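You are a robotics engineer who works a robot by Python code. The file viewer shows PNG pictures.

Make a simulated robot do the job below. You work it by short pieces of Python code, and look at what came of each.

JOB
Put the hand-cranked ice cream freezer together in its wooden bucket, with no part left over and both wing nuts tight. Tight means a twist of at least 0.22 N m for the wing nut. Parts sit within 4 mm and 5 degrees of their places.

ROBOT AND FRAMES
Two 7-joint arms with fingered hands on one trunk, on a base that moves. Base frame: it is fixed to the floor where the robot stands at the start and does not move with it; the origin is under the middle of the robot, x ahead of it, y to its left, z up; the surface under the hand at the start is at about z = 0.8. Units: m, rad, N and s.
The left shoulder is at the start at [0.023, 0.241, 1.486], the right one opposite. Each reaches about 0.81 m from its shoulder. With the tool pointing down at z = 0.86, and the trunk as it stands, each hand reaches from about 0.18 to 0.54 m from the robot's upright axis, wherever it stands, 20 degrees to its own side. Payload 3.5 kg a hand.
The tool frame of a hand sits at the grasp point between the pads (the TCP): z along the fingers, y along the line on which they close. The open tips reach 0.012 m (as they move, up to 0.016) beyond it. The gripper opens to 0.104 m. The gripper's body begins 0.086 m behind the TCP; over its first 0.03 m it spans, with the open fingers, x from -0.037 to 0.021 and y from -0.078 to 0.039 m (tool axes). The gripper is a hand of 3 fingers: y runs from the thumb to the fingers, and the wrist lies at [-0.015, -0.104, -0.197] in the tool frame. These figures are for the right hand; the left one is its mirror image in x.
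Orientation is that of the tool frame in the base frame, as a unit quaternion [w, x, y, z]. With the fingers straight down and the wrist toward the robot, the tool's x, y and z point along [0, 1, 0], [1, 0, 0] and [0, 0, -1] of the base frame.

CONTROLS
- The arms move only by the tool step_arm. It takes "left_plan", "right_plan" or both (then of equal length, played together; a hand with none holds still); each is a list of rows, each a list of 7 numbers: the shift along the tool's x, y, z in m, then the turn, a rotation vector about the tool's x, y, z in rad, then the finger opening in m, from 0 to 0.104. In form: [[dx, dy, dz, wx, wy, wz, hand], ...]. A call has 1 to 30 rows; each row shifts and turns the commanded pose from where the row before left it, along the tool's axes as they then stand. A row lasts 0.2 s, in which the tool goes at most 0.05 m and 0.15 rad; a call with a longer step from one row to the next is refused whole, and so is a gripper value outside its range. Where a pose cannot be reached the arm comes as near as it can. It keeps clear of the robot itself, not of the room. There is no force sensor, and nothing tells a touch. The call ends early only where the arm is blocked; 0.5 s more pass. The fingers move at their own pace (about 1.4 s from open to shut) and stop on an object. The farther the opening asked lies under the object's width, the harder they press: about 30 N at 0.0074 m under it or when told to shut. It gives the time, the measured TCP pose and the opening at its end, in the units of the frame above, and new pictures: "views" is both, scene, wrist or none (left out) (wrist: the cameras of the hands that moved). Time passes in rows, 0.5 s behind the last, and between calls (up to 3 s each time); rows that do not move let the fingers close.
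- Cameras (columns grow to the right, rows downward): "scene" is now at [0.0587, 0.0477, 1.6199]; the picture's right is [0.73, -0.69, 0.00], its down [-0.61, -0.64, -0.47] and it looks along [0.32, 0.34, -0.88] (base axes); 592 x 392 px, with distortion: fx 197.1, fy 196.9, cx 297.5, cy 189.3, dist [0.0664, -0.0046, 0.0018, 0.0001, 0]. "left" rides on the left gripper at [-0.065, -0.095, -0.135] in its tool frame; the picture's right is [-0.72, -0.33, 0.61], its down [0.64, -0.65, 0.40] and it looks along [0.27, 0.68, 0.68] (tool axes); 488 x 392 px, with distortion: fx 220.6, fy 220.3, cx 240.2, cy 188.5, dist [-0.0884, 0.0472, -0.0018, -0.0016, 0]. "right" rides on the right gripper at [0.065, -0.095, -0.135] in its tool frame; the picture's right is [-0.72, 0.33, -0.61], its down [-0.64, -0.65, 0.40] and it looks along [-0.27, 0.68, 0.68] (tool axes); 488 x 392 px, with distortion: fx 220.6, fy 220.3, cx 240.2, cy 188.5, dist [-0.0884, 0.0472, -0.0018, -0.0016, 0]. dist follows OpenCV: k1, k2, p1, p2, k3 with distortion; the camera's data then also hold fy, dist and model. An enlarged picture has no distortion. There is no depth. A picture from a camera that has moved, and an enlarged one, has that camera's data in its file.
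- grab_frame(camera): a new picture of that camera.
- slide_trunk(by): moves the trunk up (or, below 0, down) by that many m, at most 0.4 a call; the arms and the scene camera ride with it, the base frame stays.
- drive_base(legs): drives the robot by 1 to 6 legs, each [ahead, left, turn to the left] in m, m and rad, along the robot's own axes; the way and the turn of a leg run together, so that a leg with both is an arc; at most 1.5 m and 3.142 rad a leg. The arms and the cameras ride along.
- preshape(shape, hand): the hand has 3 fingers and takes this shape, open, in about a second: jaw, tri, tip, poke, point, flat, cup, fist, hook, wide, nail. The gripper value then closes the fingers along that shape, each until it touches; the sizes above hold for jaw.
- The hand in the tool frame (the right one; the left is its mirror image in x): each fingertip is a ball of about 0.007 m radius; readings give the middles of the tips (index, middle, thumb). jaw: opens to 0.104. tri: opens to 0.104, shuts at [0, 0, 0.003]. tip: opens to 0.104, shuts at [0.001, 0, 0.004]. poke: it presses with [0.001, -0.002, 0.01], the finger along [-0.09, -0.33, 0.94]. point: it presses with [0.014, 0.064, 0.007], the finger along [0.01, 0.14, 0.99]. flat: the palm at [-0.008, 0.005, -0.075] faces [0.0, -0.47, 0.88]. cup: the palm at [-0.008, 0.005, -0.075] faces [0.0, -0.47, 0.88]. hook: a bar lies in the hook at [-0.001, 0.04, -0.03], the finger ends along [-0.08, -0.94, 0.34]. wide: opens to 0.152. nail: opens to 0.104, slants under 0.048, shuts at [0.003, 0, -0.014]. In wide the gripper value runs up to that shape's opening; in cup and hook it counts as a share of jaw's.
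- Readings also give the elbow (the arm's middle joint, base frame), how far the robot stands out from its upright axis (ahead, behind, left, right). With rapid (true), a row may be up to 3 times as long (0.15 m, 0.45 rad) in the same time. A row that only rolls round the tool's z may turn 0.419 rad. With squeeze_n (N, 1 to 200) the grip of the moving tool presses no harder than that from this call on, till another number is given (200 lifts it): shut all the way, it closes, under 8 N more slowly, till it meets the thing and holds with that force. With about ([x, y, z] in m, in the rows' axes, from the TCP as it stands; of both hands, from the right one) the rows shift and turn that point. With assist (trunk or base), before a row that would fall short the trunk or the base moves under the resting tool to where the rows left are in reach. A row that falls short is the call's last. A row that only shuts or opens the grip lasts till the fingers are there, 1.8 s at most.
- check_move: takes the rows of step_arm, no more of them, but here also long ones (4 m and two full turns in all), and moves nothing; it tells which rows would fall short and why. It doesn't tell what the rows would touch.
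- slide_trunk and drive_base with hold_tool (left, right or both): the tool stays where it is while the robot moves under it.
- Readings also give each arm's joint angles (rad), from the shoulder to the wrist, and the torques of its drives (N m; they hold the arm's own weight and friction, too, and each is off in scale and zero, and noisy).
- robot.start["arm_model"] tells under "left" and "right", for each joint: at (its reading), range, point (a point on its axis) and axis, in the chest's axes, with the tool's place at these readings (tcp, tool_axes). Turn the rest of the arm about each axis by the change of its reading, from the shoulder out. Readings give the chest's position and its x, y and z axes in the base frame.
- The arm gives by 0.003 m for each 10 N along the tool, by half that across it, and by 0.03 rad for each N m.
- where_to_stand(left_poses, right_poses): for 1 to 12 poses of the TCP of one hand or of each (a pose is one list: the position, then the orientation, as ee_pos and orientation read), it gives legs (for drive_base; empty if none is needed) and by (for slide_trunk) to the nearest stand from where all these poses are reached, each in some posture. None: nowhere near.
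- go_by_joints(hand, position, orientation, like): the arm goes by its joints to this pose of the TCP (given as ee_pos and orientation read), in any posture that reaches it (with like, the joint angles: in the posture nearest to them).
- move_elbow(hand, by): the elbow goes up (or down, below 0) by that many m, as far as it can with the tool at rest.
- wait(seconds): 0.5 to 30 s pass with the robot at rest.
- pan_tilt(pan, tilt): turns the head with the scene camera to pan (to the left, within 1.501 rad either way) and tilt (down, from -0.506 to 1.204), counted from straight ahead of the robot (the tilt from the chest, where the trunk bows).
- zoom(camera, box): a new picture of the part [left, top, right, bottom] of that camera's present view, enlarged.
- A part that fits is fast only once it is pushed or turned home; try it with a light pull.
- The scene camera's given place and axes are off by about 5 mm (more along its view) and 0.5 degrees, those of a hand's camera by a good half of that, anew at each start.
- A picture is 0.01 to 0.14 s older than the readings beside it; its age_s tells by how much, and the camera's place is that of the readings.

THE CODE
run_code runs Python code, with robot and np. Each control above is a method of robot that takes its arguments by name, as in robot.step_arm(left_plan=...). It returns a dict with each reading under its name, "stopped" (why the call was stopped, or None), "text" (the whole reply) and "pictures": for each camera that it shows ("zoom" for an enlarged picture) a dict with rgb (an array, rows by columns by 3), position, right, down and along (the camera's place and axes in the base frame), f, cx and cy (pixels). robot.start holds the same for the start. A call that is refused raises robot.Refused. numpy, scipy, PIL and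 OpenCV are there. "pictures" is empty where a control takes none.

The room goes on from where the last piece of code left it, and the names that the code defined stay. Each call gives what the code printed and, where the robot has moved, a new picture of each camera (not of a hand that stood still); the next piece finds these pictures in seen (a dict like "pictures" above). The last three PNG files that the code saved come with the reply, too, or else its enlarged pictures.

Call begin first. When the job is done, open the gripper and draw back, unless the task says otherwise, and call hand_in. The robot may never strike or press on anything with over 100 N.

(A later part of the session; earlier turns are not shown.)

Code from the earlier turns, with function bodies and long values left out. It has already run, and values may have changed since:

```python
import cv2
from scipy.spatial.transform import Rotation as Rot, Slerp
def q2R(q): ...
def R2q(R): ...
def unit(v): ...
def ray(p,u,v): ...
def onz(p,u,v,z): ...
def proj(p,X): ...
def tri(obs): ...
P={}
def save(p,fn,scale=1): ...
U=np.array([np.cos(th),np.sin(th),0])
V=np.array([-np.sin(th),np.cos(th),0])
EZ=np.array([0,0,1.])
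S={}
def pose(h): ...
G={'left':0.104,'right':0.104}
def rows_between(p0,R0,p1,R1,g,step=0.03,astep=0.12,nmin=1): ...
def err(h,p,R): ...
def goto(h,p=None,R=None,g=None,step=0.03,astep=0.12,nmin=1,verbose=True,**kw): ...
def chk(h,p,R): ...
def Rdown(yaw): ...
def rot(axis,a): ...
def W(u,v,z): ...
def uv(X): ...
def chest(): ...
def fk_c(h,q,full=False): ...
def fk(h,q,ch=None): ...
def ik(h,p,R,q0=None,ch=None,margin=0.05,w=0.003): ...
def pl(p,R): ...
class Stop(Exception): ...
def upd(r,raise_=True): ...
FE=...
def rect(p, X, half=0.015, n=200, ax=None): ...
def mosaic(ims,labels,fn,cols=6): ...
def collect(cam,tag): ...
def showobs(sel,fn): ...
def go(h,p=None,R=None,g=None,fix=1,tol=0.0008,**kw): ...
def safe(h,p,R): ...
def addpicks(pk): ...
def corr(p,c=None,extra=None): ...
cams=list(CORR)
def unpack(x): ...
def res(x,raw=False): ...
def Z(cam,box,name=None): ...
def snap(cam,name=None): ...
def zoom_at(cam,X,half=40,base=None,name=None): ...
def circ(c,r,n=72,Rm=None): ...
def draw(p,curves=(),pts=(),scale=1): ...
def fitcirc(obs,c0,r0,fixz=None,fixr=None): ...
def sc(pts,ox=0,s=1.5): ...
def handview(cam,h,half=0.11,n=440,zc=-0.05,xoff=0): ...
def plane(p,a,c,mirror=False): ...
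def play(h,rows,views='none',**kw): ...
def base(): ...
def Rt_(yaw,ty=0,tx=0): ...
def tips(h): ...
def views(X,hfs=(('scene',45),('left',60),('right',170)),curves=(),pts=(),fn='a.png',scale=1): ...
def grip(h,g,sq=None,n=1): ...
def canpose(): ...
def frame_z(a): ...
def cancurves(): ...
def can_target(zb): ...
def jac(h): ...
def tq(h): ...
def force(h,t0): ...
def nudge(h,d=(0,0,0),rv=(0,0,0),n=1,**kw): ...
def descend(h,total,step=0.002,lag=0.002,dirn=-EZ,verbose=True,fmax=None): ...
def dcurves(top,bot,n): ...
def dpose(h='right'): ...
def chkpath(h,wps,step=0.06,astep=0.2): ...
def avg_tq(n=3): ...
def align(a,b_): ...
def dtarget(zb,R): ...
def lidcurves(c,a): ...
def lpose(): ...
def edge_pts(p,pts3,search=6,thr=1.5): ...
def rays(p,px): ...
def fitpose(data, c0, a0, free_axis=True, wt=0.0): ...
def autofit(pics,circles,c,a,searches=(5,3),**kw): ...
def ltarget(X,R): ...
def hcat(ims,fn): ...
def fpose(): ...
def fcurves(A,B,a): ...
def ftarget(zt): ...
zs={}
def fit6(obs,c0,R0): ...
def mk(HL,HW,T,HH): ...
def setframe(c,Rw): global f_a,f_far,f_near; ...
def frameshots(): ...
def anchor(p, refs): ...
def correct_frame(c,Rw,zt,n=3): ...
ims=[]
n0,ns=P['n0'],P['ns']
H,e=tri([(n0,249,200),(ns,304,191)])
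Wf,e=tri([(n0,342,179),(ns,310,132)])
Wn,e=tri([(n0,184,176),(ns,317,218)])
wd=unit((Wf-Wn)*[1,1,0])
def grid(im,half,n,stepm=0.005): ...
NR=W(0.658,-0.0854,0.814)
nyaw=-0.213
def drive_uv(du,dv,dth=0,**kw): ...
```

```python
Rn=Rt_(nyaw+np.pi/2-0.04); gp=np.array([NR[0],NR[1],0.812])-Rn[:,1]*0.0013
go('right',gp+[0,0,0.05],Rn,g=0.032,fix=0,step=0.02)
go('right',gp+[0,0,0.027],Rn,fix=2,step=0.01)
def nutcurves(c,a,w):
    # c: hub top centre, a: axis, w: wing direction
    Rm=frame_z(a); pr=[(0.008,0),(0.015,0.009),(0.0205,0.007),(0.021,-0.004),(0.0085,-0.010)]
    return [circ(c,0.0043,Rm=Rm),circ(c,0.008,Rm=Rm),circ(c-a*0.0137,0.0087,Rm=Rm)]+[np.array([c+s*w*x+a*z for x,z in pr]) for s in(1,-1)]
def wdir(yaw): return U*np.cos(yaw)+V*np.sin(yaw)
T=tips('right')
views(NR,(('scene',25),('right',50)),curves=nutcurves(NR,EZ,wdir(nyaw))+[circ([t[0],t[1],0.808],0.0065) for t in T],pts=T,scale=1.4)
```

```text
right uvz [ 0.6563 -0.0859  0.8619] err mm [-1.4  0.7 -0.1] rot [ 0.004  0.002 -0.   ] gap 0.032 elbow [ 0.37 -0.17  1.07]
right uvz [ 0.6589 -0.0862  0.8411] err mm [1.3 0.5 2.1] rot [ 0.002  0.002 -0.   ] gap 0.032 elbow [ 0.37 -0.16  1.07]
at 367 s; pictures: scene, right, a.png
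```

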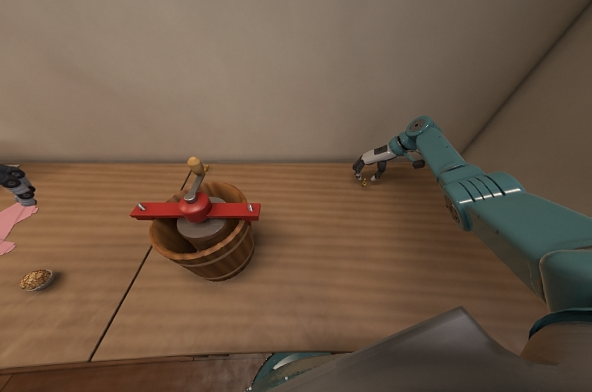

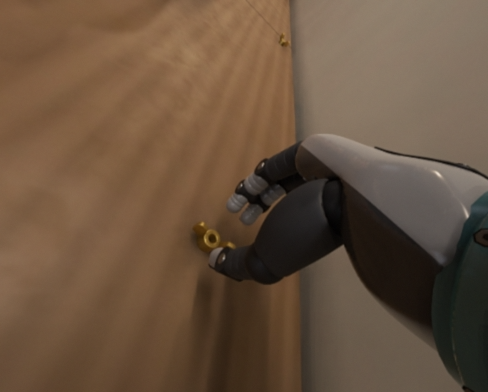

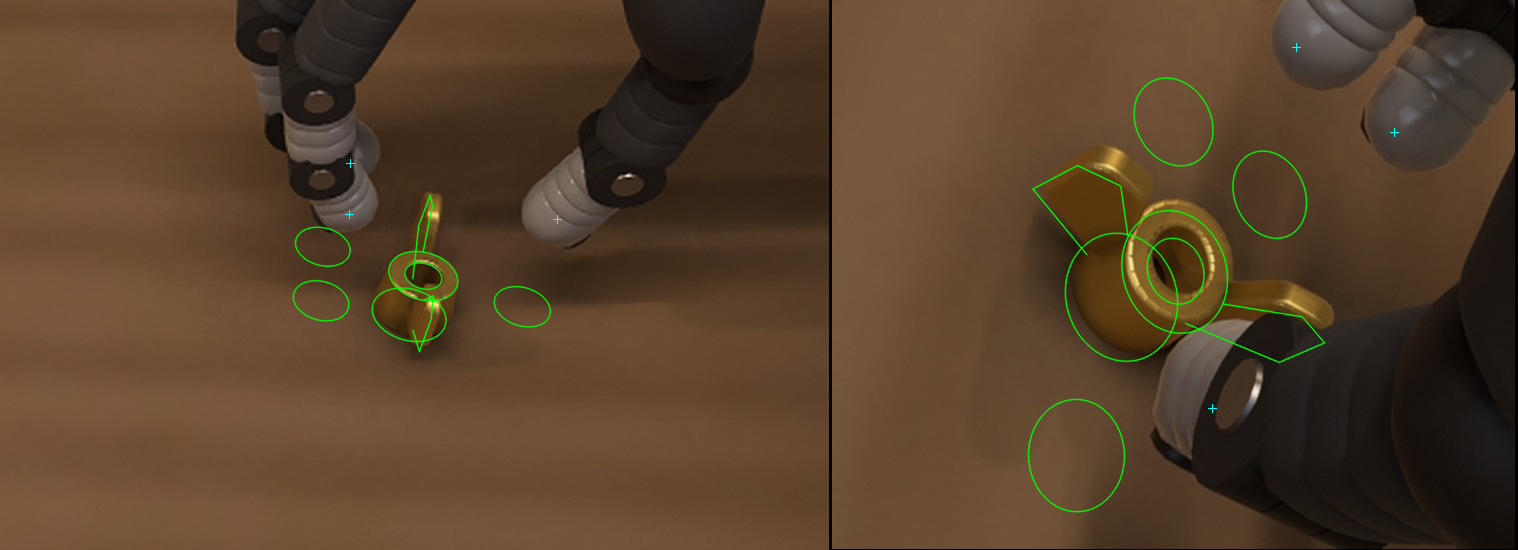

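```python
nudge('right',-EZ*0.02-U*0.0005,n=3)
descend('right',0.014,0.002,0.003,fmax=2.5)
nudge('right',EZ*0.0015)
grip('right',0.006,sq=7,n=1); upd(robot.wait(seconds=0.5)); print(S['right_finger_gap'],S['right_fingertips'])
tp,tR=pose('right'); n_c=tR.T@(NR-tp); n_a=tR.T@EZ; n_w=tR.T@wdir(nyaw); print(n_c)
nudge('right',EZ*0.024,n=3)
def npose(h='right'):
    tp,tR=pose(h); return tp+tR@n_c,tR@n_a,tR@n_w
print(S['right_finger_gap'],S['right_fingertips'])
views(npose()[0],(('scene',25),('right',50)),curves=nutcurves(*npose()),pts=tips('right'),scale=1.4)
```

```text
cmd 2.0 lag 0.8 [ 0.6603 -0.0851  0.8196] rot [0. 0. 0.] F [-0.  -0.8  1.5] gap 0.032
cmd 4.0 lag -0.2 [ 0.6599 -0.0857  0.8166] rot [-0.002 -0.     0.   ] F [-0.1 -0.6  0.6] gap 0.032
cmd 6.0 lag 0.5 [ 0.6592 -0.0864  0.8153] rot [0. 0. 0.] F [-0.3 -0.6  0.9] gap 0.032
cmd 8.0 lag -0.0 [ 0.6578 -0.0857  0.8128] rot [-0.002 -0.     0.   ] F [ 0.4  0.1 -0.3] gap 0.032
cmd 10.0 lag 0.7 [ 0.6595 -0.0876  0.8115] rot [0. 0. 0.] F [-0.4 -0.8  4.3] gap 0.0321
right gap 0.0128 [[0.0092, 0.0142, 0.0037], [-0.0085, 0.0105, 0.0036], [0.0002, -0.0111, 0.0021]] [ 0.6596 -0.0875  0.8117]
0.0127 [[0.0092, 0.0142, 0.0037], [-0.0091, 0.0119, 0.0031], [0.0002, -0.0111, 0.0021]]
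[ 0.002   0.0017 -0.0023]
0.0124 [[0.0092, 0.0142, 0.0037], [-0.0091, 0.0119, 0.0031], [0.0002, -0.0111, 0.0021]]
at 374 s; pictures: scene, right, a.png
```

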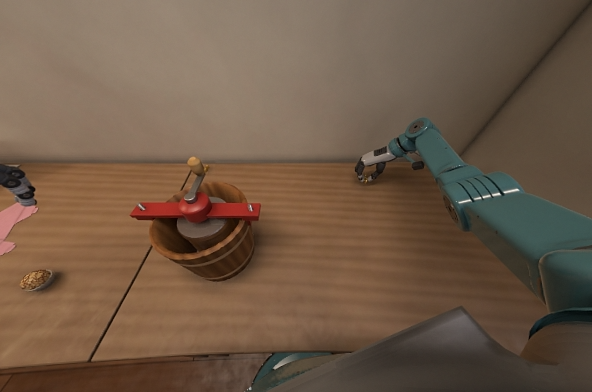

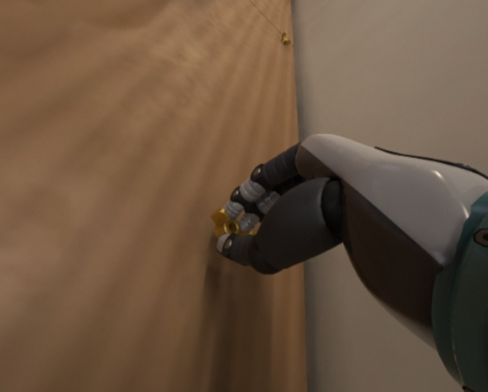

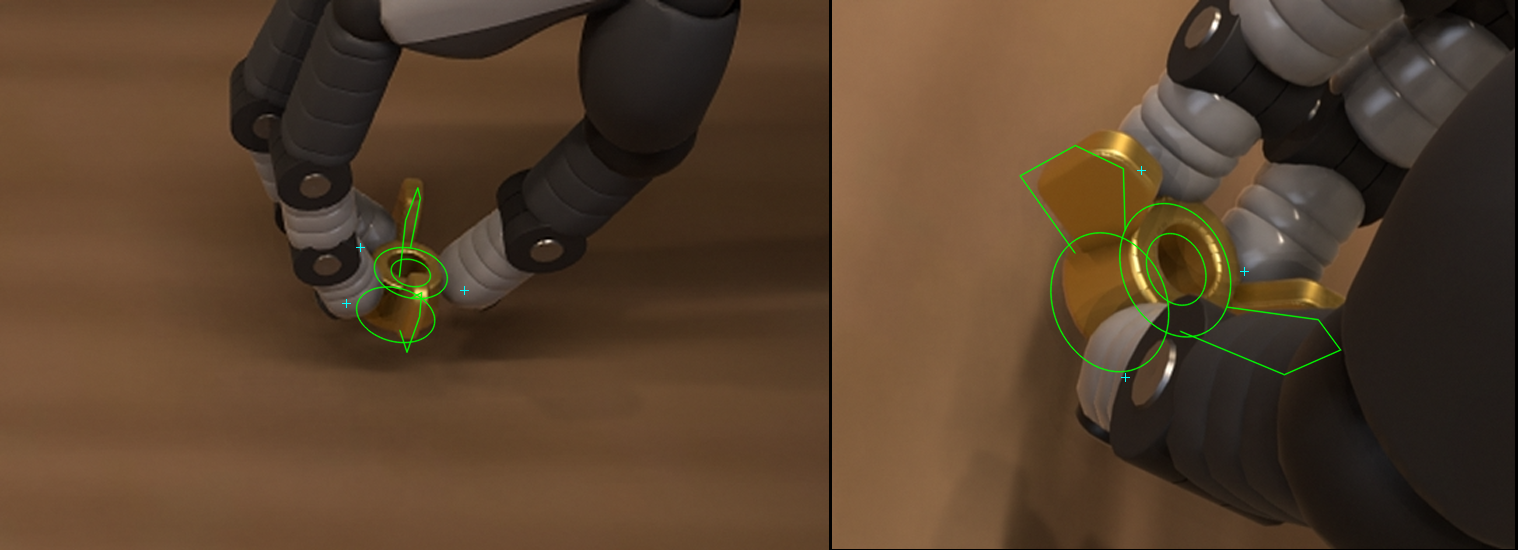

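```python
go('right',W(0.60,-0.04,0.92),fix=0,step=0.02)
r=upd(robot.slide_trunk(by=0.17,hold_tool='left')); print(uv(S['chest position']),uv(pose('left')[0]),uv(pose('right')[0]),S['left_joint angles'],S['right_joint angles'])
SR=FE['studR'].copy()
w=SR+[0,0,0.06]
c=chkpath('right',[(W(0.48,0.15,1.10),Rt_(1.4)),(w,Rt_(1.5))]); print(c)
if c.startswith('every'):
    go('right',W(0.48,0.15,1.10),Rt_(1.4),fix=0,step=0.02); go('right',w,Rt_(1.5),fix=0,step=0.02)
print(S['text'])
for ymax in (2.2,2.6,3.0):
    wp=[(SR+[0,0,0.012],Rt_(1.5)),(SR+[0,0,0.012],Rt_(ymax))]+[(SR+[0,0,0.012],Rt_(ymax-k*1.1)) for k in(1,2,3)]
    print(ymax,chkpath('right',wp,astep=0.22))
```

```text
right uvz [ 0.6003 -0.0403  0.9228] err mm [ 0.3 -0.3  2.8] rot [ 0.    -0.006  0.004] gap 0.0107 elbow [ 0.33 -0.2   1.04]
[0.0086 0.1531 1.3962] [0.3287 0.6236 1.0998] [ 0.6015 -0.0416  1.0914] [1.253, 1.251, -1.463, 1.669, 1.775, -0.789, -0.56] [0.688, 0.703, -0.199, 1.255, 1.26, -1.522, -0.991]
every row is in reach n=7
right uvz [0.4788 0.1537 1.1021] err mm [-1.2  3.7  2.1] rot [-0.006  0.002 -0.006] gap 0.0108 elbow [ 0.3  -0.14  1.18]
right uvz [0.3949 0.2708 1.0899] err mm [ 1.1 -1.8 -2.8] rot [0.004 0.004 0.002] gap 0.0101 elbow [ 0.29 -0.06  1.16]
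t: 383.8
left_ee_pos: [0.1279, 0.6939, 1.1013]
left_orientation: [0.0, 0.772, 0.636, -0.002]
left_finger_gap: 0.051
left_shape: tri
left_fingertips: [[-0.0096, 0.0324, 0.0044], [0.0079, 0.0314, 0.0036], [0.0007, -0.0323, 0.0026]]
left_joint angles: [1.253, 1.251, -1.464, 1.669, 1.775, -0.787, -0.56]
left_joint torques: [9.13, 3.37, 6.66, 0.2, 0.31, 0.52, -0.04]
left_elbow: [-0.2323, 0.6472, 1.3573]
right_ee_pos: [0.2954, 0.3769, 1.0899]
right_orientation: [-0.002, -0.118, 0.993, 0.002]
right_finger_gap: 0.0101
right_shape: tri
right_fingertips: [[0.0092, 0.0142, 0.0037], [-0.0088, 0.0104, 0.003], [0.0002, -0.011, 0.0034]]
right_joint angles: [0.602, 0.218, -0.66, 1.847, 0.803, -1.508, -0.281]
right_joint torques: [9.68, 0.09, 2.92, 5.01, 0.01, 0.43, 0.02]
right_elbow: [0.2952, 0.0331, 1.16]
right joints allow a turn about the tool's z of: [1.396, -2.967]
trunk travel left (down, up): [-0.491, 0.263]
robot x, y, heading: [-0.0437, 0.1414, 0.63]
stands out: [0.522, 0.24, 0.58, 0.355]
chest position: [-0.0377, 0.1479, 1.3976]
chest axes: [[0.8087, 0.5876, -0.0251], [-0.5878, 0.809, 0.0001], [0.0204, 0.0147, 0.9997]]
head pan, tilt: [-0.328, 0.85]
2.2 every row is in reach n=20
2.6 every row is in reach n=21
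3.0 every row is in reach n=23
at 384 s; pictures: scene, right
```

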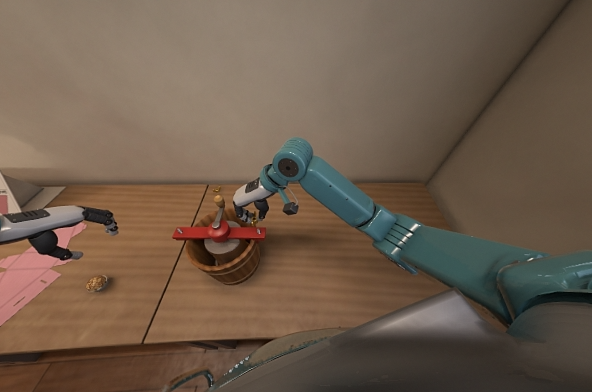

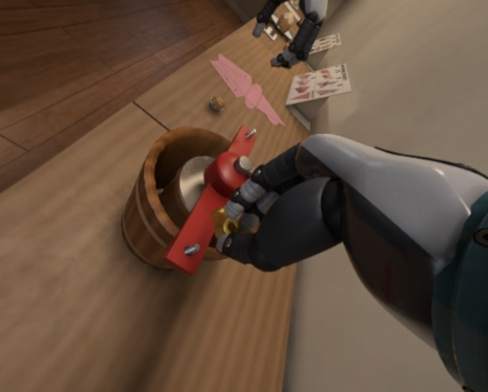

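```python
for w,R in ((W(0.30,0.56,1.07),Rt_(-0.85)),(W(0.31,0.58,1.09),Rt_(-0.75))):
    c=chkpath('left',[(w,R)]); print(c)
    if c.startswith('every'): go('left',w,R,fix=0); break
def ntarget(X,yaw,h='right'):
    # tool pose with the nut upright, its hub top at X
    R=Rt_(yaw); R=align(R@n_a,EZ)@R
    return np.array(X)-R@n_c,R
w,R=ntarget(SR+[0,0,0.034],1.5); go('right',w,R,fix=1,step=0.01)
upd(robot.wait(seconds=0.5))
def nutshots(X,h='right',hf=(20,30,50)):
    for c,f in zip(cams,hf): zs[c]=zoom_at(c,X,f)
    ims=[zs[c]['rgb'] for c in cams if zs[c]]; hcat(ims,'a.png')
    hcat([draw(zs[c],nutcurves(*npose(h))+[circ(STUD,0.003)]) for c in cams if zs[c]],'b.png')
STUD=SR
nutshots(SR+[0,0,0.018]); print(S['right_fingertips'])
```

```text
every row is in reach n=2
left uvz [0.2989 0.5617 1.0695] err mm [-1.1  1.7 -0.5] rot [ 0.005 -0.002  0.001] gap 0.051 elbow [-0.03  0.68  1.35]
right uvz [0.3958 0.2686 1.0636] err mm [ 0.1 -2.1 -0.8] rot [-0.004 -0.001 -0.006] gap 0.0107 elbow [ 0.28 -0.06  1.16]
[[0.0092, 0.0142, 0.0037], [-0.0088, 0.0104, 0.003], [0.0011, -0.0111, 0.003]]
at 387 s; pictures: scene, right, left, a.png, b.png
```

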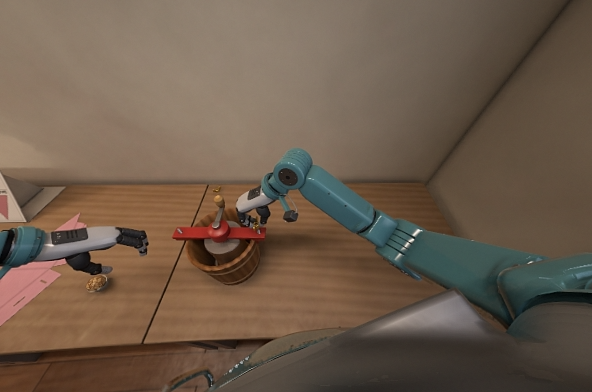

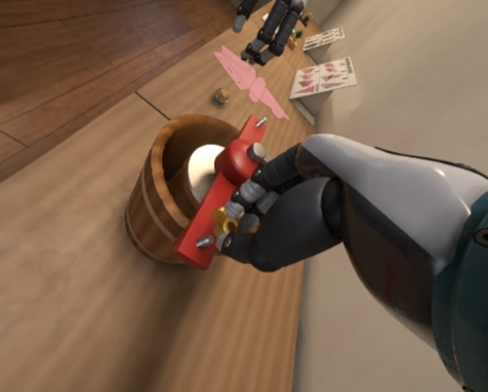

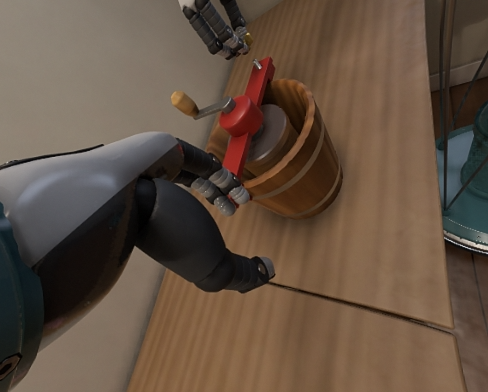

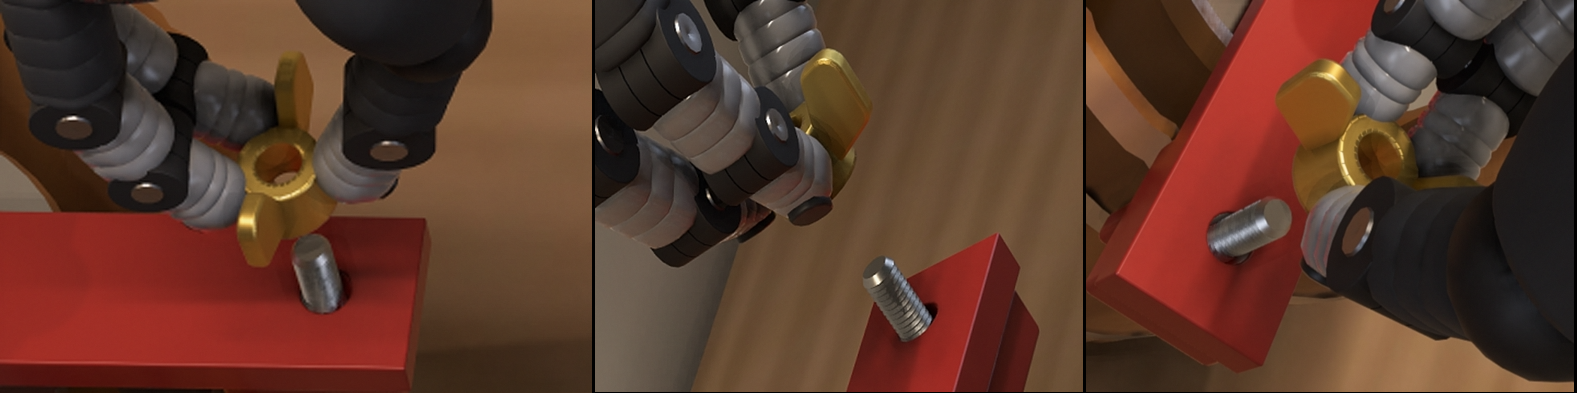

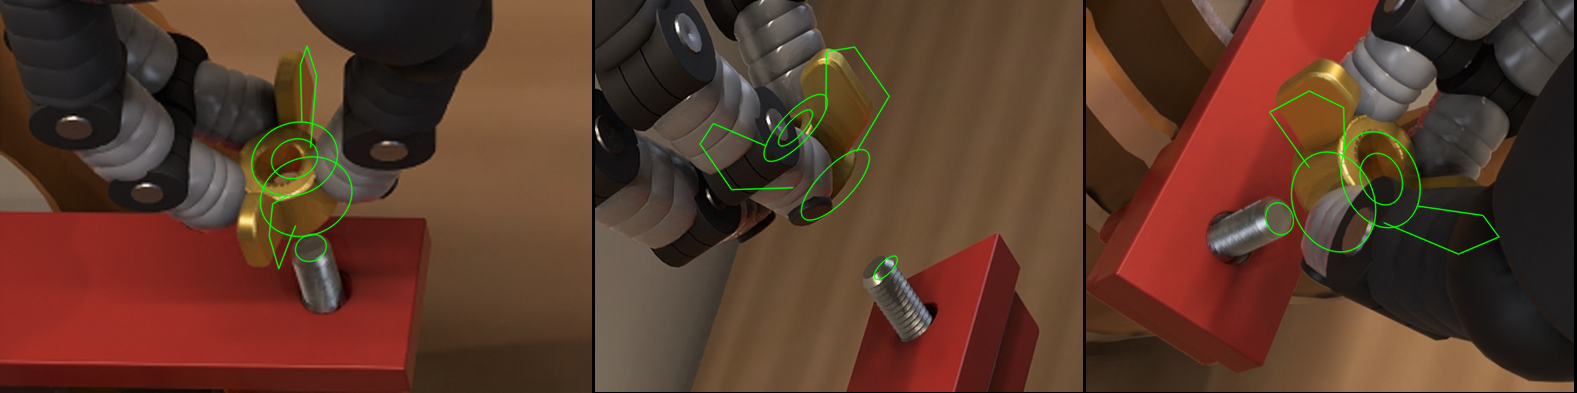

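```python
X,e=tri([(zs['scene'],310,247),(zs['left'],283,266),(zs['right'],191,215)]); print('stud',uv(X),e)
a_s=anchor(zs['scene'],[(zs['scene'],SR,(310,247))]); a_l=anchor(zs['left'],[(zs['left'],SR,(283,266))]); a_r=anchor(zs['right'],[(zs['right'],SR,(191,215))])
H,e=tri([(a_s,278.5,164),(a_r,291,158)]); print('hub',uv(H-SR)*1000,e)
Wn,e=tri([(a_s,250,213),(a_r,240,66),(a_l,231,55)]); print('near wing',uv(Wn-SR)*1000,e)
c,a,w_=npose()
ob=[(a_s,(0,0,0),(278.5,164)),(a_r,(0,0,0),(291,158)),(a_s,(-0.0166,0,0.0088),(250,213)),(a_r,(-0.0166,0,0.0088),(240,66)),(a_l,(-0.0166,0,0.0088),(231,55)),(a_s,(0.0166,0,0.0088),(291,58))]
c2,Rw,e=fit6(ob,c,np.stack([w_,np.cross(a,w_),a],1)); print(uv(c2-SR)*1000,uv(Rw[:,2]),uv(Rw[:,0]),e.round(2))
data=[(a_s,0,0.008,[(239,165),(278,128),(316,163),(283,199)]),(a_r,0,0.008,[(252,150),(282,115),(322,140),(262,178)]),(a_s,-0.0137,0.0087,[(336,205),(320,231),(292,240)]),(a_r,-0.0137,0.0087,[(207,175),(216,200),(211,152)]),(a_l,-0.0137,0.0087,[(261,157),(255,180),(242,195)])]
c3,a3,e=fitpose(data,c2,EZ); print(uv(c3-SR)*1000,uv(a3),e)
tp,tR=pose('right'); print(tR.T@(c3-tp), 'TCP-stud',uv(tp-SR)*1000)
pr=snap('right'); 
hcat([draw(p,nutcurves(c3,a3,Rw[:,0])) for p in(a_s,a_l,a_r)],'a.png')
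```

```text
stud [0.3938 0.2728 1.0335] [0.0004, 0.0011, 0.0008]
hub [-1.127   0.6964 32.9052] [0.0, 0.0]
near wing [-18.389    2.4647  42.5192] [0.0012, 0.0013, 0.0004]
[-1.5835  0.1027 34.356 ] [-0.0331  0.0605  0.9976] [ 0.9931 -0.1104  0.0396] [0.43 0.4  1.18 1.36 0.35 0.63]
[-1.5848 -0.0821 34.7142] [-0.0369  0.0286  0.9989] 0.0003143436334917907
[ 0.0039  0.0036 -0.0038] TCP-stud [ 2.0016 -3.9476 30.892 ]
at 387 s; pictures: a.png
```

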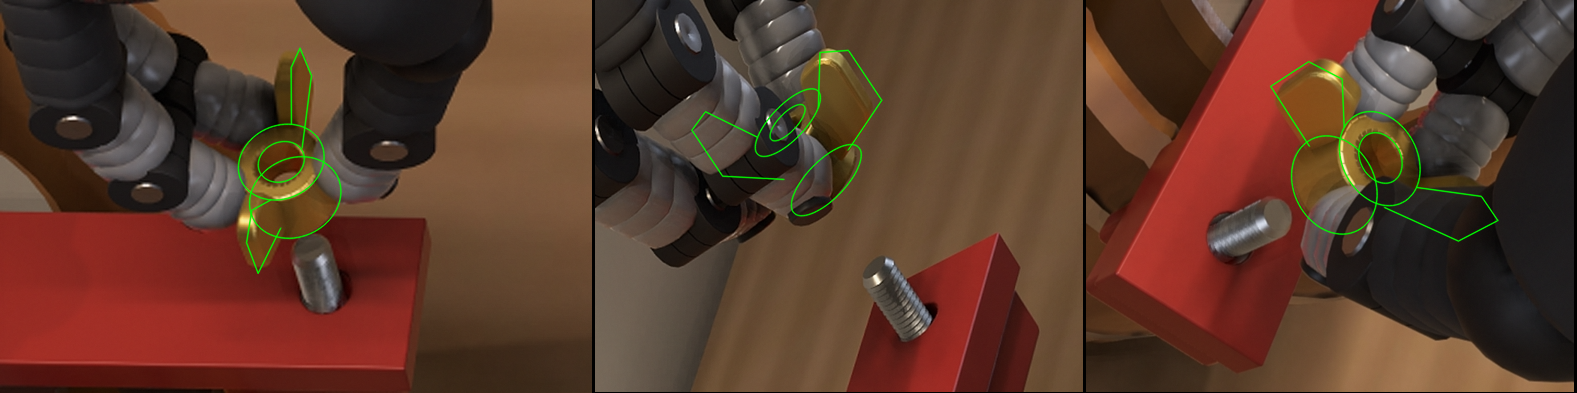

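```python
n_c=np.array([0.0030,0.0030,-0.0028]); n_a=np.array([0,0,-1.])
def twist(h,ang,c,dz=0.0,astep=0.13,g=None,ax=(0,0,1),**kw):
    # ang>0: clockwise seen from above; c: point on the axis in the tool frame; dz: advance along the axis
    n=max(1,int(np.ceil(abs(ang)/astep-1e-9))); ax=np.array(ax,float); rv=ax*ang/n; c=np.array(c,float)
    d=c-Rot.from_rotvec(rv).apply(c)+ax*dz/n
    if g is not None: G[h]=g
    return play(h,[[float(x) for x in np.r_[d,rv,G[h]]]]*n,**kw)
def yawof(h):
    y=pose(h)[1][:,1]; return np.arctan2(y@V,y@U)
def tiltof(h): return uv(pose(h)[1][:,2])[:2]
nudge('right',U*0.0013-V*0.0003-EZ*0.008,n=2)
twist('right',-1.4,n_c); upd(robot.wait(seconds=0.5))
print(yawof('right'),tiltof('right'),uv(npose()[0]-SR)*1000,S['right_joint angles'],uv(S['right_elbow']),S['right_fingertips'])
nutshots(SR+[0,0,0.014])
```

```text
2.894609929124633 [ 0.001  -0.0017] [ 0.4126  1.4119 26.0923] [1.068, 0.042, -1.054, 0.969, 1.504, -1.754, -1.726] [0.3546 0.0249 1.2607] [[0.0099, 0.0148, 0.0045], [-0.0087, 0.0103, 0.0027], [0.0, -0.0106, 0.003]]
at 391 s; pictures: scene, right, a.png, b.png
```

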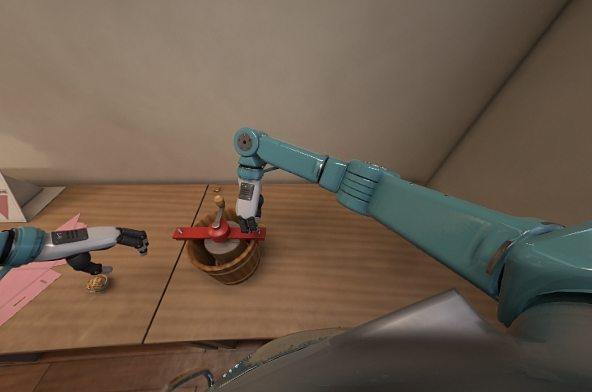

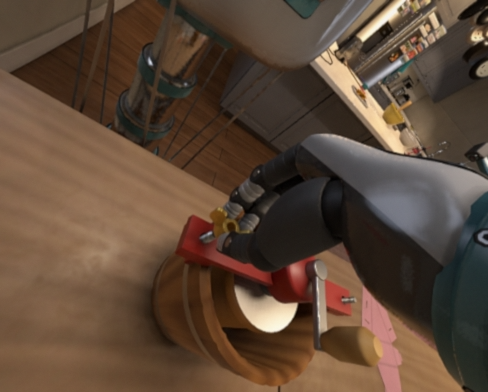

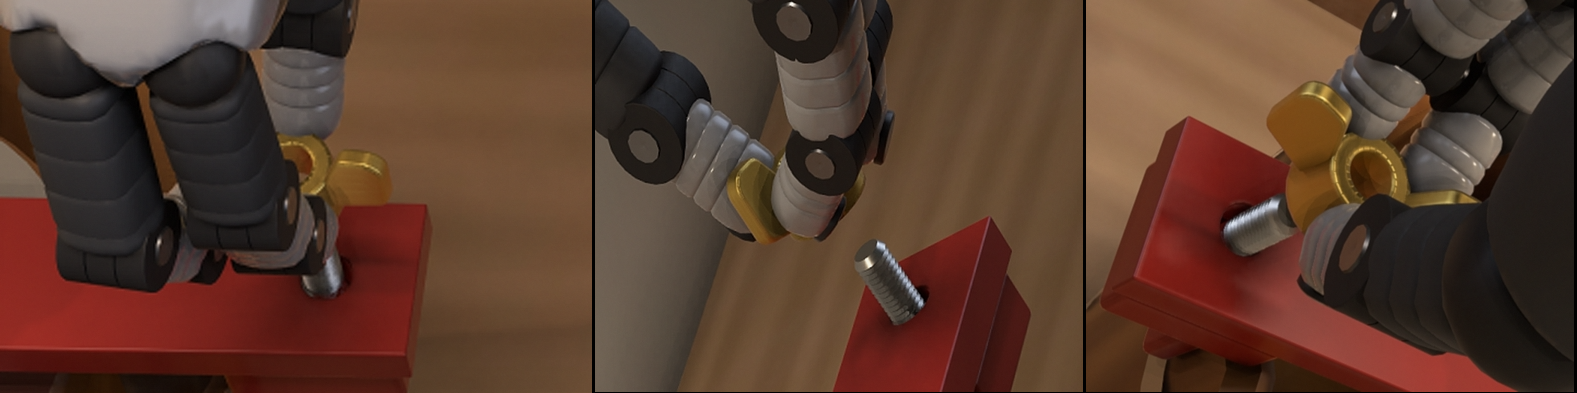

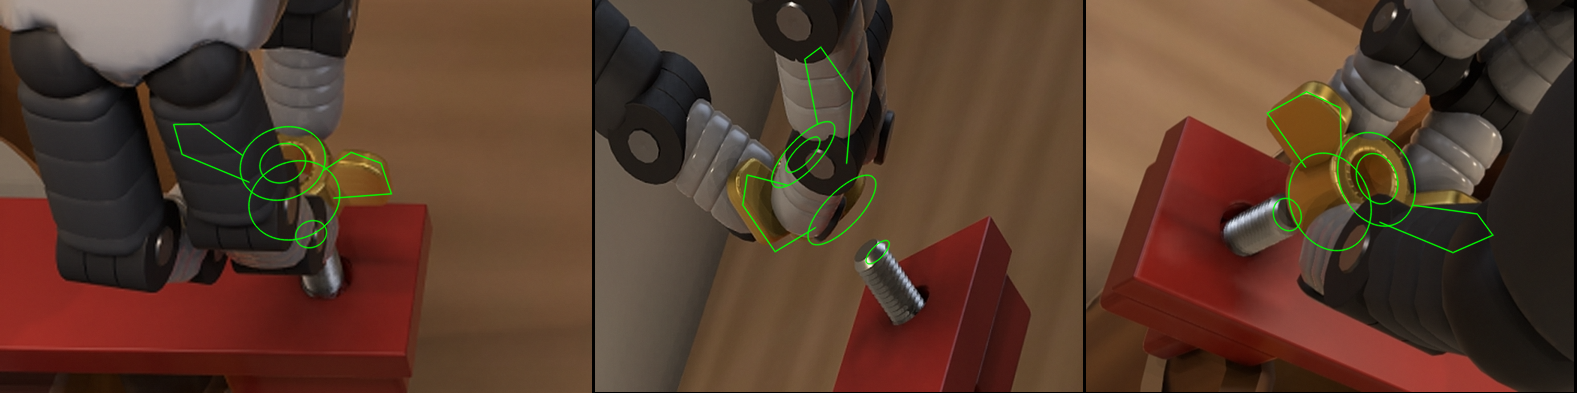

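```python
a_s=anchor(zs['scene'],[(zs['scene'],SR,(310,232))]); a_l=anchor(zs['left'],[(zs['left'],SR,(274,249))]); a_r=anchor(zs['right'],[(zs['right'],SR,(201,213))])
H,e=tri([(a_s,290.5,170),(a_r,285,174)]); print('hub',uv(H-SR)*1000,e)
data=[(a_s,0,0.008,[(332,168),(296,135),(320,146),(322,192)]),(a_r,0,0.008,[(246,163),(275,134),(318,160),(324,185),(256,193)]),(a_r,-0.0137,0.0087,[(200,190),(206,217),(203,172)]),(a_l,-0.0137,0.0087,[(270,180),(262,204),(222,236)])]
c3,a3,e=fitpose(data,H,EZ); print(uv(c3-SR)*1000,uv(a3),e)
tp,tR=pose('right'); print(tR.T@(c3-tp),tR.T@a3, 'TCP-stud',uv(tp-SR)*1000)
hcat([draw(p,nutcurves(c3,a3,npose()[2])) for p in(a_s,a_l,a_r)],'a.png')
```

```text
hub [-0.4514  0.3603 24.7199] [0.0006, 0.0006]
[-1.0654  0.0863 25.4891] [-0.109  -0.0986  0.9891] 0.0001271259979249129
[ 0.0046  0.0041 -0.0022] [ 0.1237  0.0803 -0.9891] TCP-stud [ 4.0578  3.5825 23.292 ]
at 391 s; pictures: a.png
```

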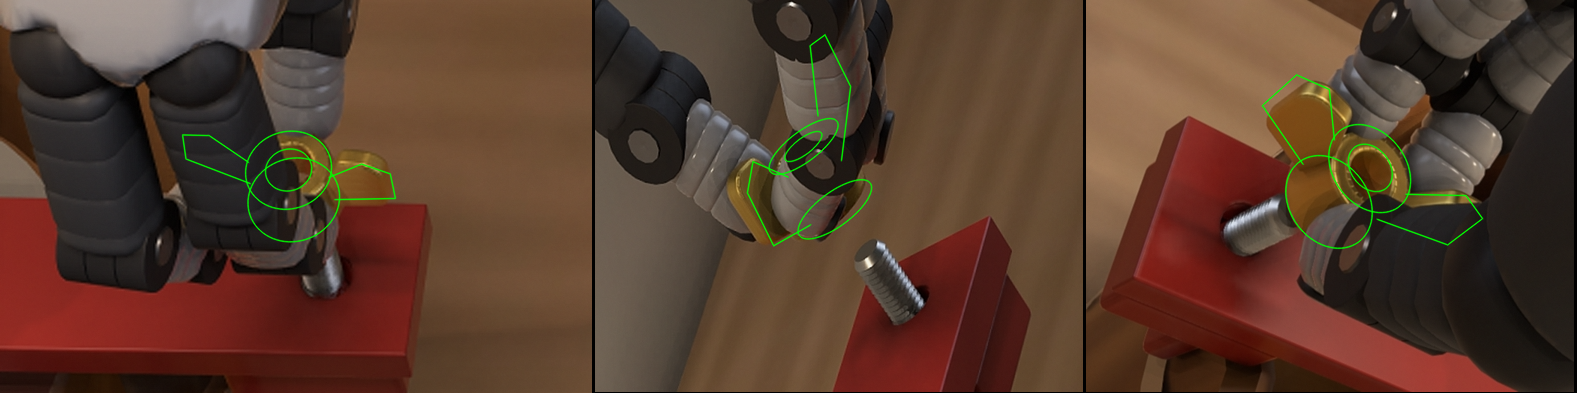

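```python
nudge('right',U*0.0003-V*0.0002-EZ*0.007,n=2)
hit=descend('right',0.010,0.001,0.003,fmax=3.0)
print(uv(npose()[0]-SR)*1000,S['right_fingertips'])
nutshots(SR+[0,0,0.006])
```

```text
cmd 1.0 lag -0.7 [0.3987 0.2743 1.0479] rot [0. 0. 0.] F [-0.4  0.  -0.3] gap 0.0096
cmd 2.0 lag -0.3 [0.3992 0.2749 1.0473] rot [0. 0. 0.] F [-0.7  0.3 -0.6] gap 0.0096
cmd 3.0 lag 0.8 [0.3993 0.2749 1.0474] rot [0. 0. 0.] F [-0.7  0.3 -1.6] gap 0.0096
cmd 4.0 lag -0.7 [0.3993 0.2747 1.0449] rot [0. 0. 0.] F [-0.8  0.4 -1.3] gap 0.0096
cmd 5.0 lag -0.7 [0.3994 0.2745 1.0439] rot [0. 0. 0.] F [ 0.3  0.4 -0.1] gap 0.0097
cmd 6.0 lag 0.2 [0.3979 0.2755 1.0438] rot [0. 0. 0.] F [0.1 0.6 0.5] gap 0.0095
cmd 7.0 lag 0.7 [0.3998 0.2736 1.0433] rot [ 0.001  0.001 -0.   ] F [-1.2  1.7  1.8] gap 0.0096
cmd 8.0 lag 1.2 [0.3999 0.2738 1.0428] rot [0. 0. 0.] F [-0.1  0.6  4.7] gap 0.0095
[ 2.3839 -0.9824 12.9007] [[0.0093, 0.014, 0.0045], [-0.0091, 0.0114, 0.0045], [0.0003, -0.011, 0.0017]]
at 396 s; pictures: scene, right, a.png, b.png
```

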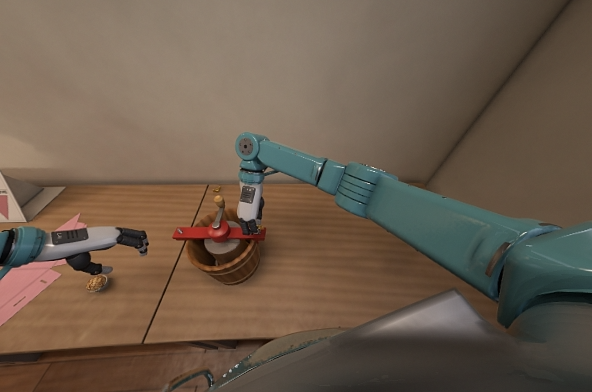

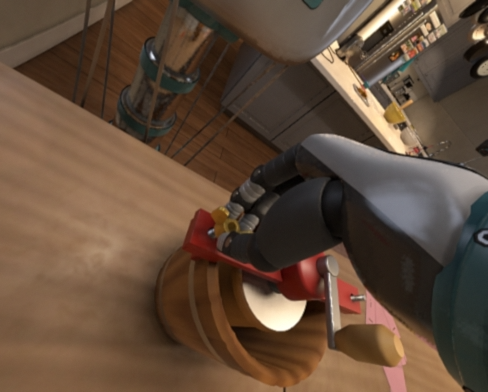

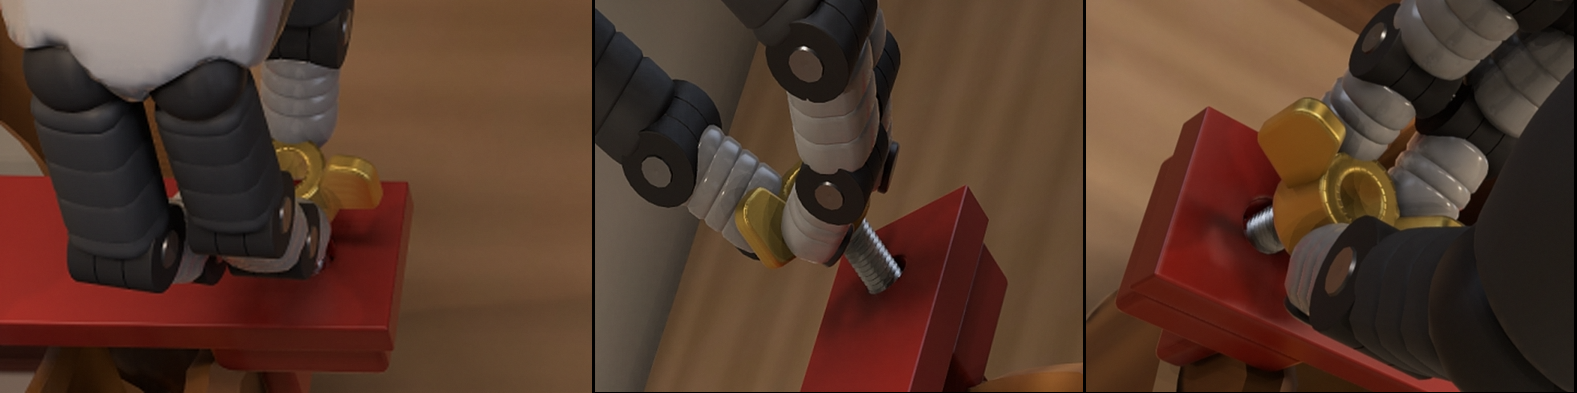

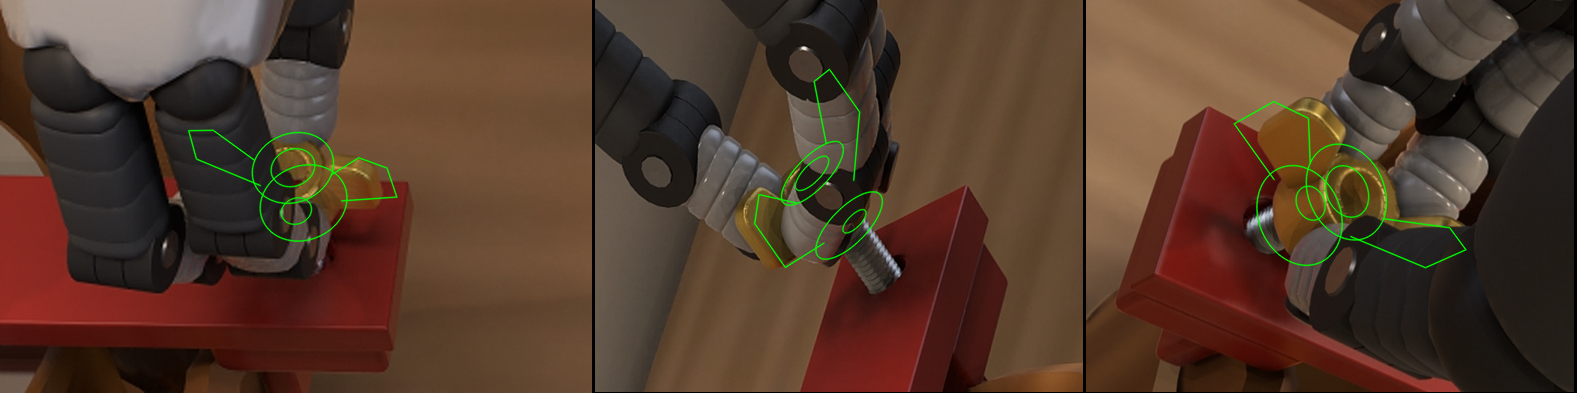

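```python
LOG=[]
def status(h,tag=''):
    c=npose(h)[0]; LOG.append((h,tag,list(S[h+'_joint angles']),list(S[h+'_joint torques']),S['chest axes']))
    print(tag,'yaw %.2f'%yawof(h),'tilt',tiltof(h).round(3),'nut-stud',(uv(c-STUD)*1000).round(1),'gap',S[h+'_finger_gap'],np.round(np.array(S[h+'_fingertips'])*1000,1).tolist(),'tq',S[h+'_joint torques'][4:])
for k in range(4):
    twist('right',0.72,n_c,dz=0.0003); status('right')
nutshots(SR+[0,0,0.004])
```

```text
yaw 2.18 tilt [0.002 0.   ] nut-stud [ 1.8 -0.2 10.9] gap 0.0091 [[9.3, 14.0, 4.5], [-8.8, 10.7, 3.2], [1.1, -10.6, 2.7]] tq [0.04, 0.26, -0.13]
 yaw 1.46 tilt [-0.002  0.   ] nut-stud [ 0.7  1.3 11.5] gap 0.0102 [[9.3, 14.0, 4.5], [-9.4, 10.5, 4.1], [0.0, -10.9, 1.9]] tq [0.02, 0.38, -0.1]
 yaw 0.73 tilt [-0.001  0.006] nut-stud [ 1.3  0.1 11.4] gap 0.0102 [[9.3, 14.0, 4.5], [-9.4, 10.5, 4.1], [0.0, -10.9, 1.9]] tq [-0.5, 0.43, -0.12]
 yaw 0.01 tilt [0.    0.003] nut-stud [ 0.3  0.2 11.8] gap 0.0102 [[9.0, 13.3, 4.0], [-9.4, 10.5, 4.1], [0.0, -10.9, 1.9]] tq [-0.79, 0.3, 0.02]
at 402 s; pictures: scene, right, a.png, b.png
```

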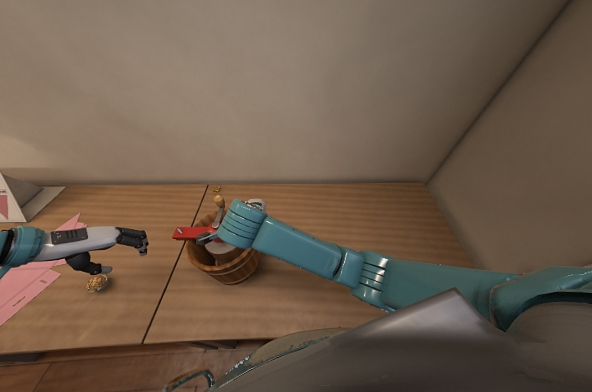

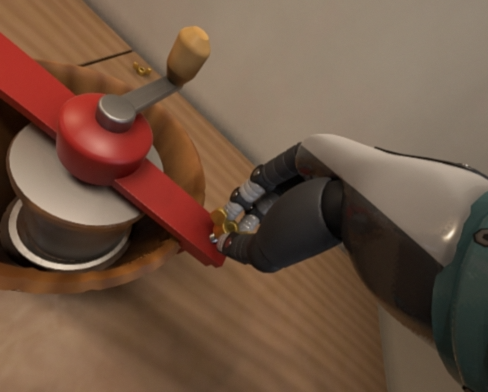

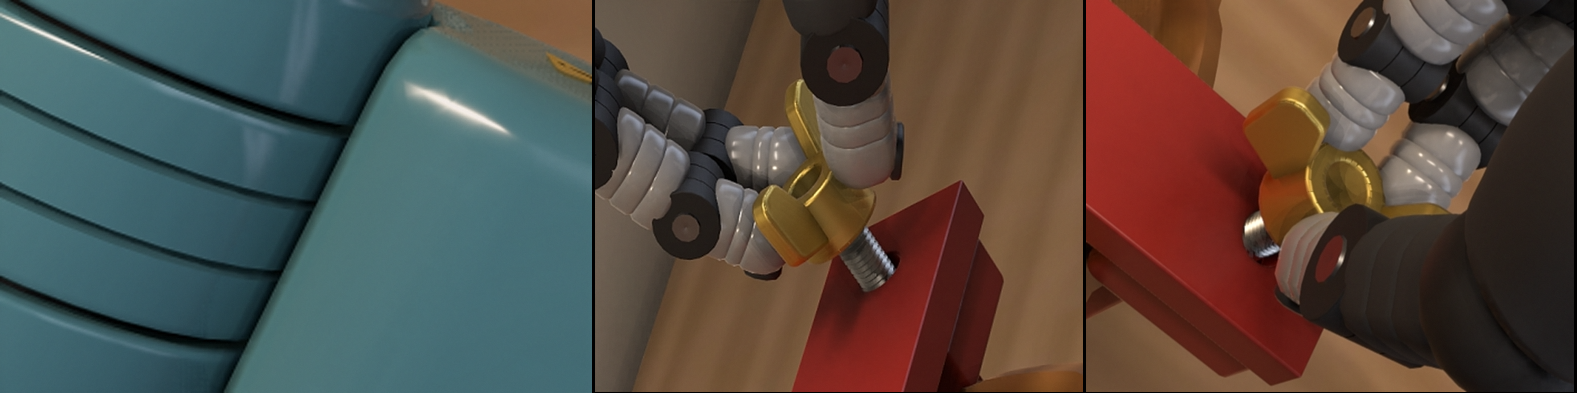

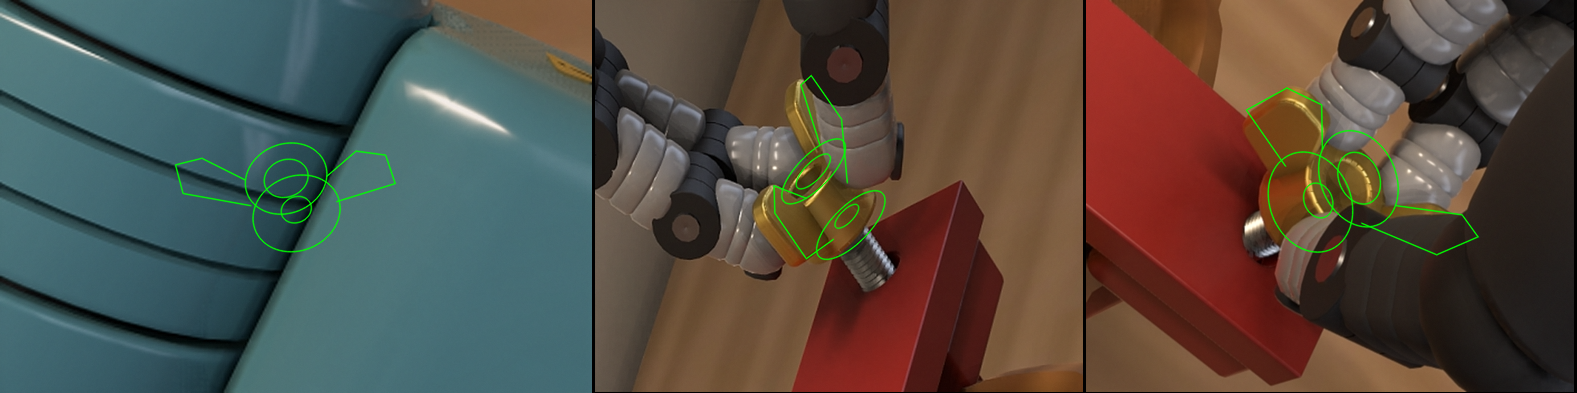

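```python
l0,r0=avg_tq(2); z0=pose('right')[0][2]
im0=zoom_at('left',SR,20)
nudge('right',EZ*0.002); print(uv(force('right',r0)),pose('right')[0][2]-z0)
nudge('right',EZ*0.001); print(uv(force('right',r0)),pose('right')[0][2]-z0)
im1=zoom_at('left',SR,20)
nudge('right',-EZ*0.003); print(uv(force('right',r0)),pose('right')[0][2]-z0)
im2=zoom_at('left',SR,20)
hcat([i['rgb'] for i in(im0,im1,im2)],'a.png'); status('right')
```

```text
[0.1316 0.1482 0.0022] 0.0005999999999999339
[ 1.3561  0.7872 -1.9085] 0.0014999999999998348
[ 0.8849  0.3815 -1.0831] 9.999999999998899e-05
 yaw 0.01 tilt [0. 0.] nut-stud [ 1.9 -0.  11.8] gap 0.0102 [[9.0, 13.3, 4.0], [-9.4, 10.5, 4.1], [0.0, -10.9, 1.9]] tq [-0.75, 0.32, -0.07]
at 405 s; pictures: scene, a.png
```

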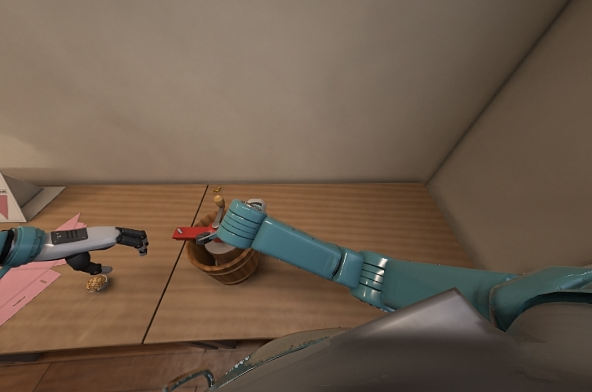

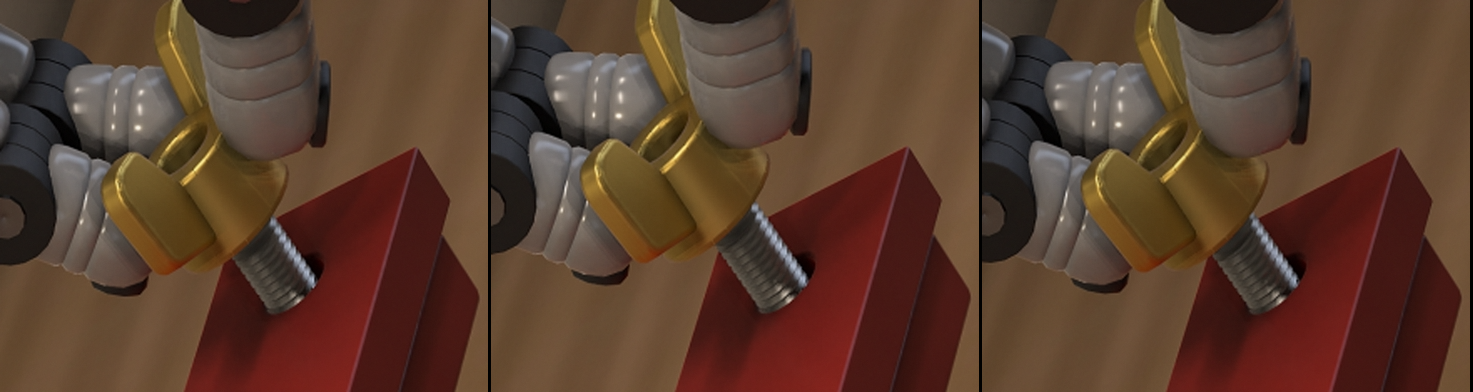

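```python
ims=[]
for k in range(7):
    nudge('right',-EZ*0.001); F=force('right',r0); print(k+1,uv(F).round(1),round((pose('right')[0][2]-z0)*1000,1),S['right_fingertips'])
    ims.append(zoom_at('left',SR,20)['rgb'])
    if F[2]>4: break
hcat([ims[0],ims[len(ims)//2],ims[-1]],'a.png'); status('right')
```

```text
1 [ 0.6  0.2 -0.8] -1.8 [[0.009, 0.0133, 0.004], [-0.0094, 0.0105, 0.0041], [0.0, -0.0109, 0.0019]]
2 [ 0.1 -0.8  0. ] -1.8 [[0.009, 0.0133, 0.004], [-0.0094, 0.0105, 0.0041], [0.0, -0.0109, 0.0019]]
3 [ 0.5 -0.3 -0.6] -3.1 [[0.009, 0.0133, 0.004], [-0.0094, 0.0105, 0.0041], [0.0, -0.0109, 0.0019]]
4 [ 0.5  0.1 -0.3] -4.4 [[0.009, 0.0133, 0.004], [-0.0089, 0.0106, 0.0036], [0.0005, -0.0118, 0.003]]
5 [ 0.6  0.1 -0.5] -5.5 [[0.009, 0.0133, 0.004], [-0.0082, 0.0107, 0.0042], [0.0005, -0.0118, 0.003]]
6 [-0.2 -0.5 -0.3] -6.5 [[0.0093, 0.0146, 0.0045], [-0.0087, 0.0105, 0.004], [0.0005, -0.0118, 0.003]]
7 [ 0.2 -0.  -0.3] -6.6 [[0.0093, 0.0146, 0.0045], [-0.0087, 0.0105, 0.004], [0.0005, -0.0118, 0.003]]
 yaw 0.01 tilt [0.    0.003] nut-stud [0.7 0.4 5.1] gap 0.0079 [[9.3, 14.6, 4.5], [-8.7, 10.5, 4.0], [0.5, -11.8, 3.0]] tq [-0.74, 0.38, -0.09]
at 409 s; pictures: scene, right, a.png
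```

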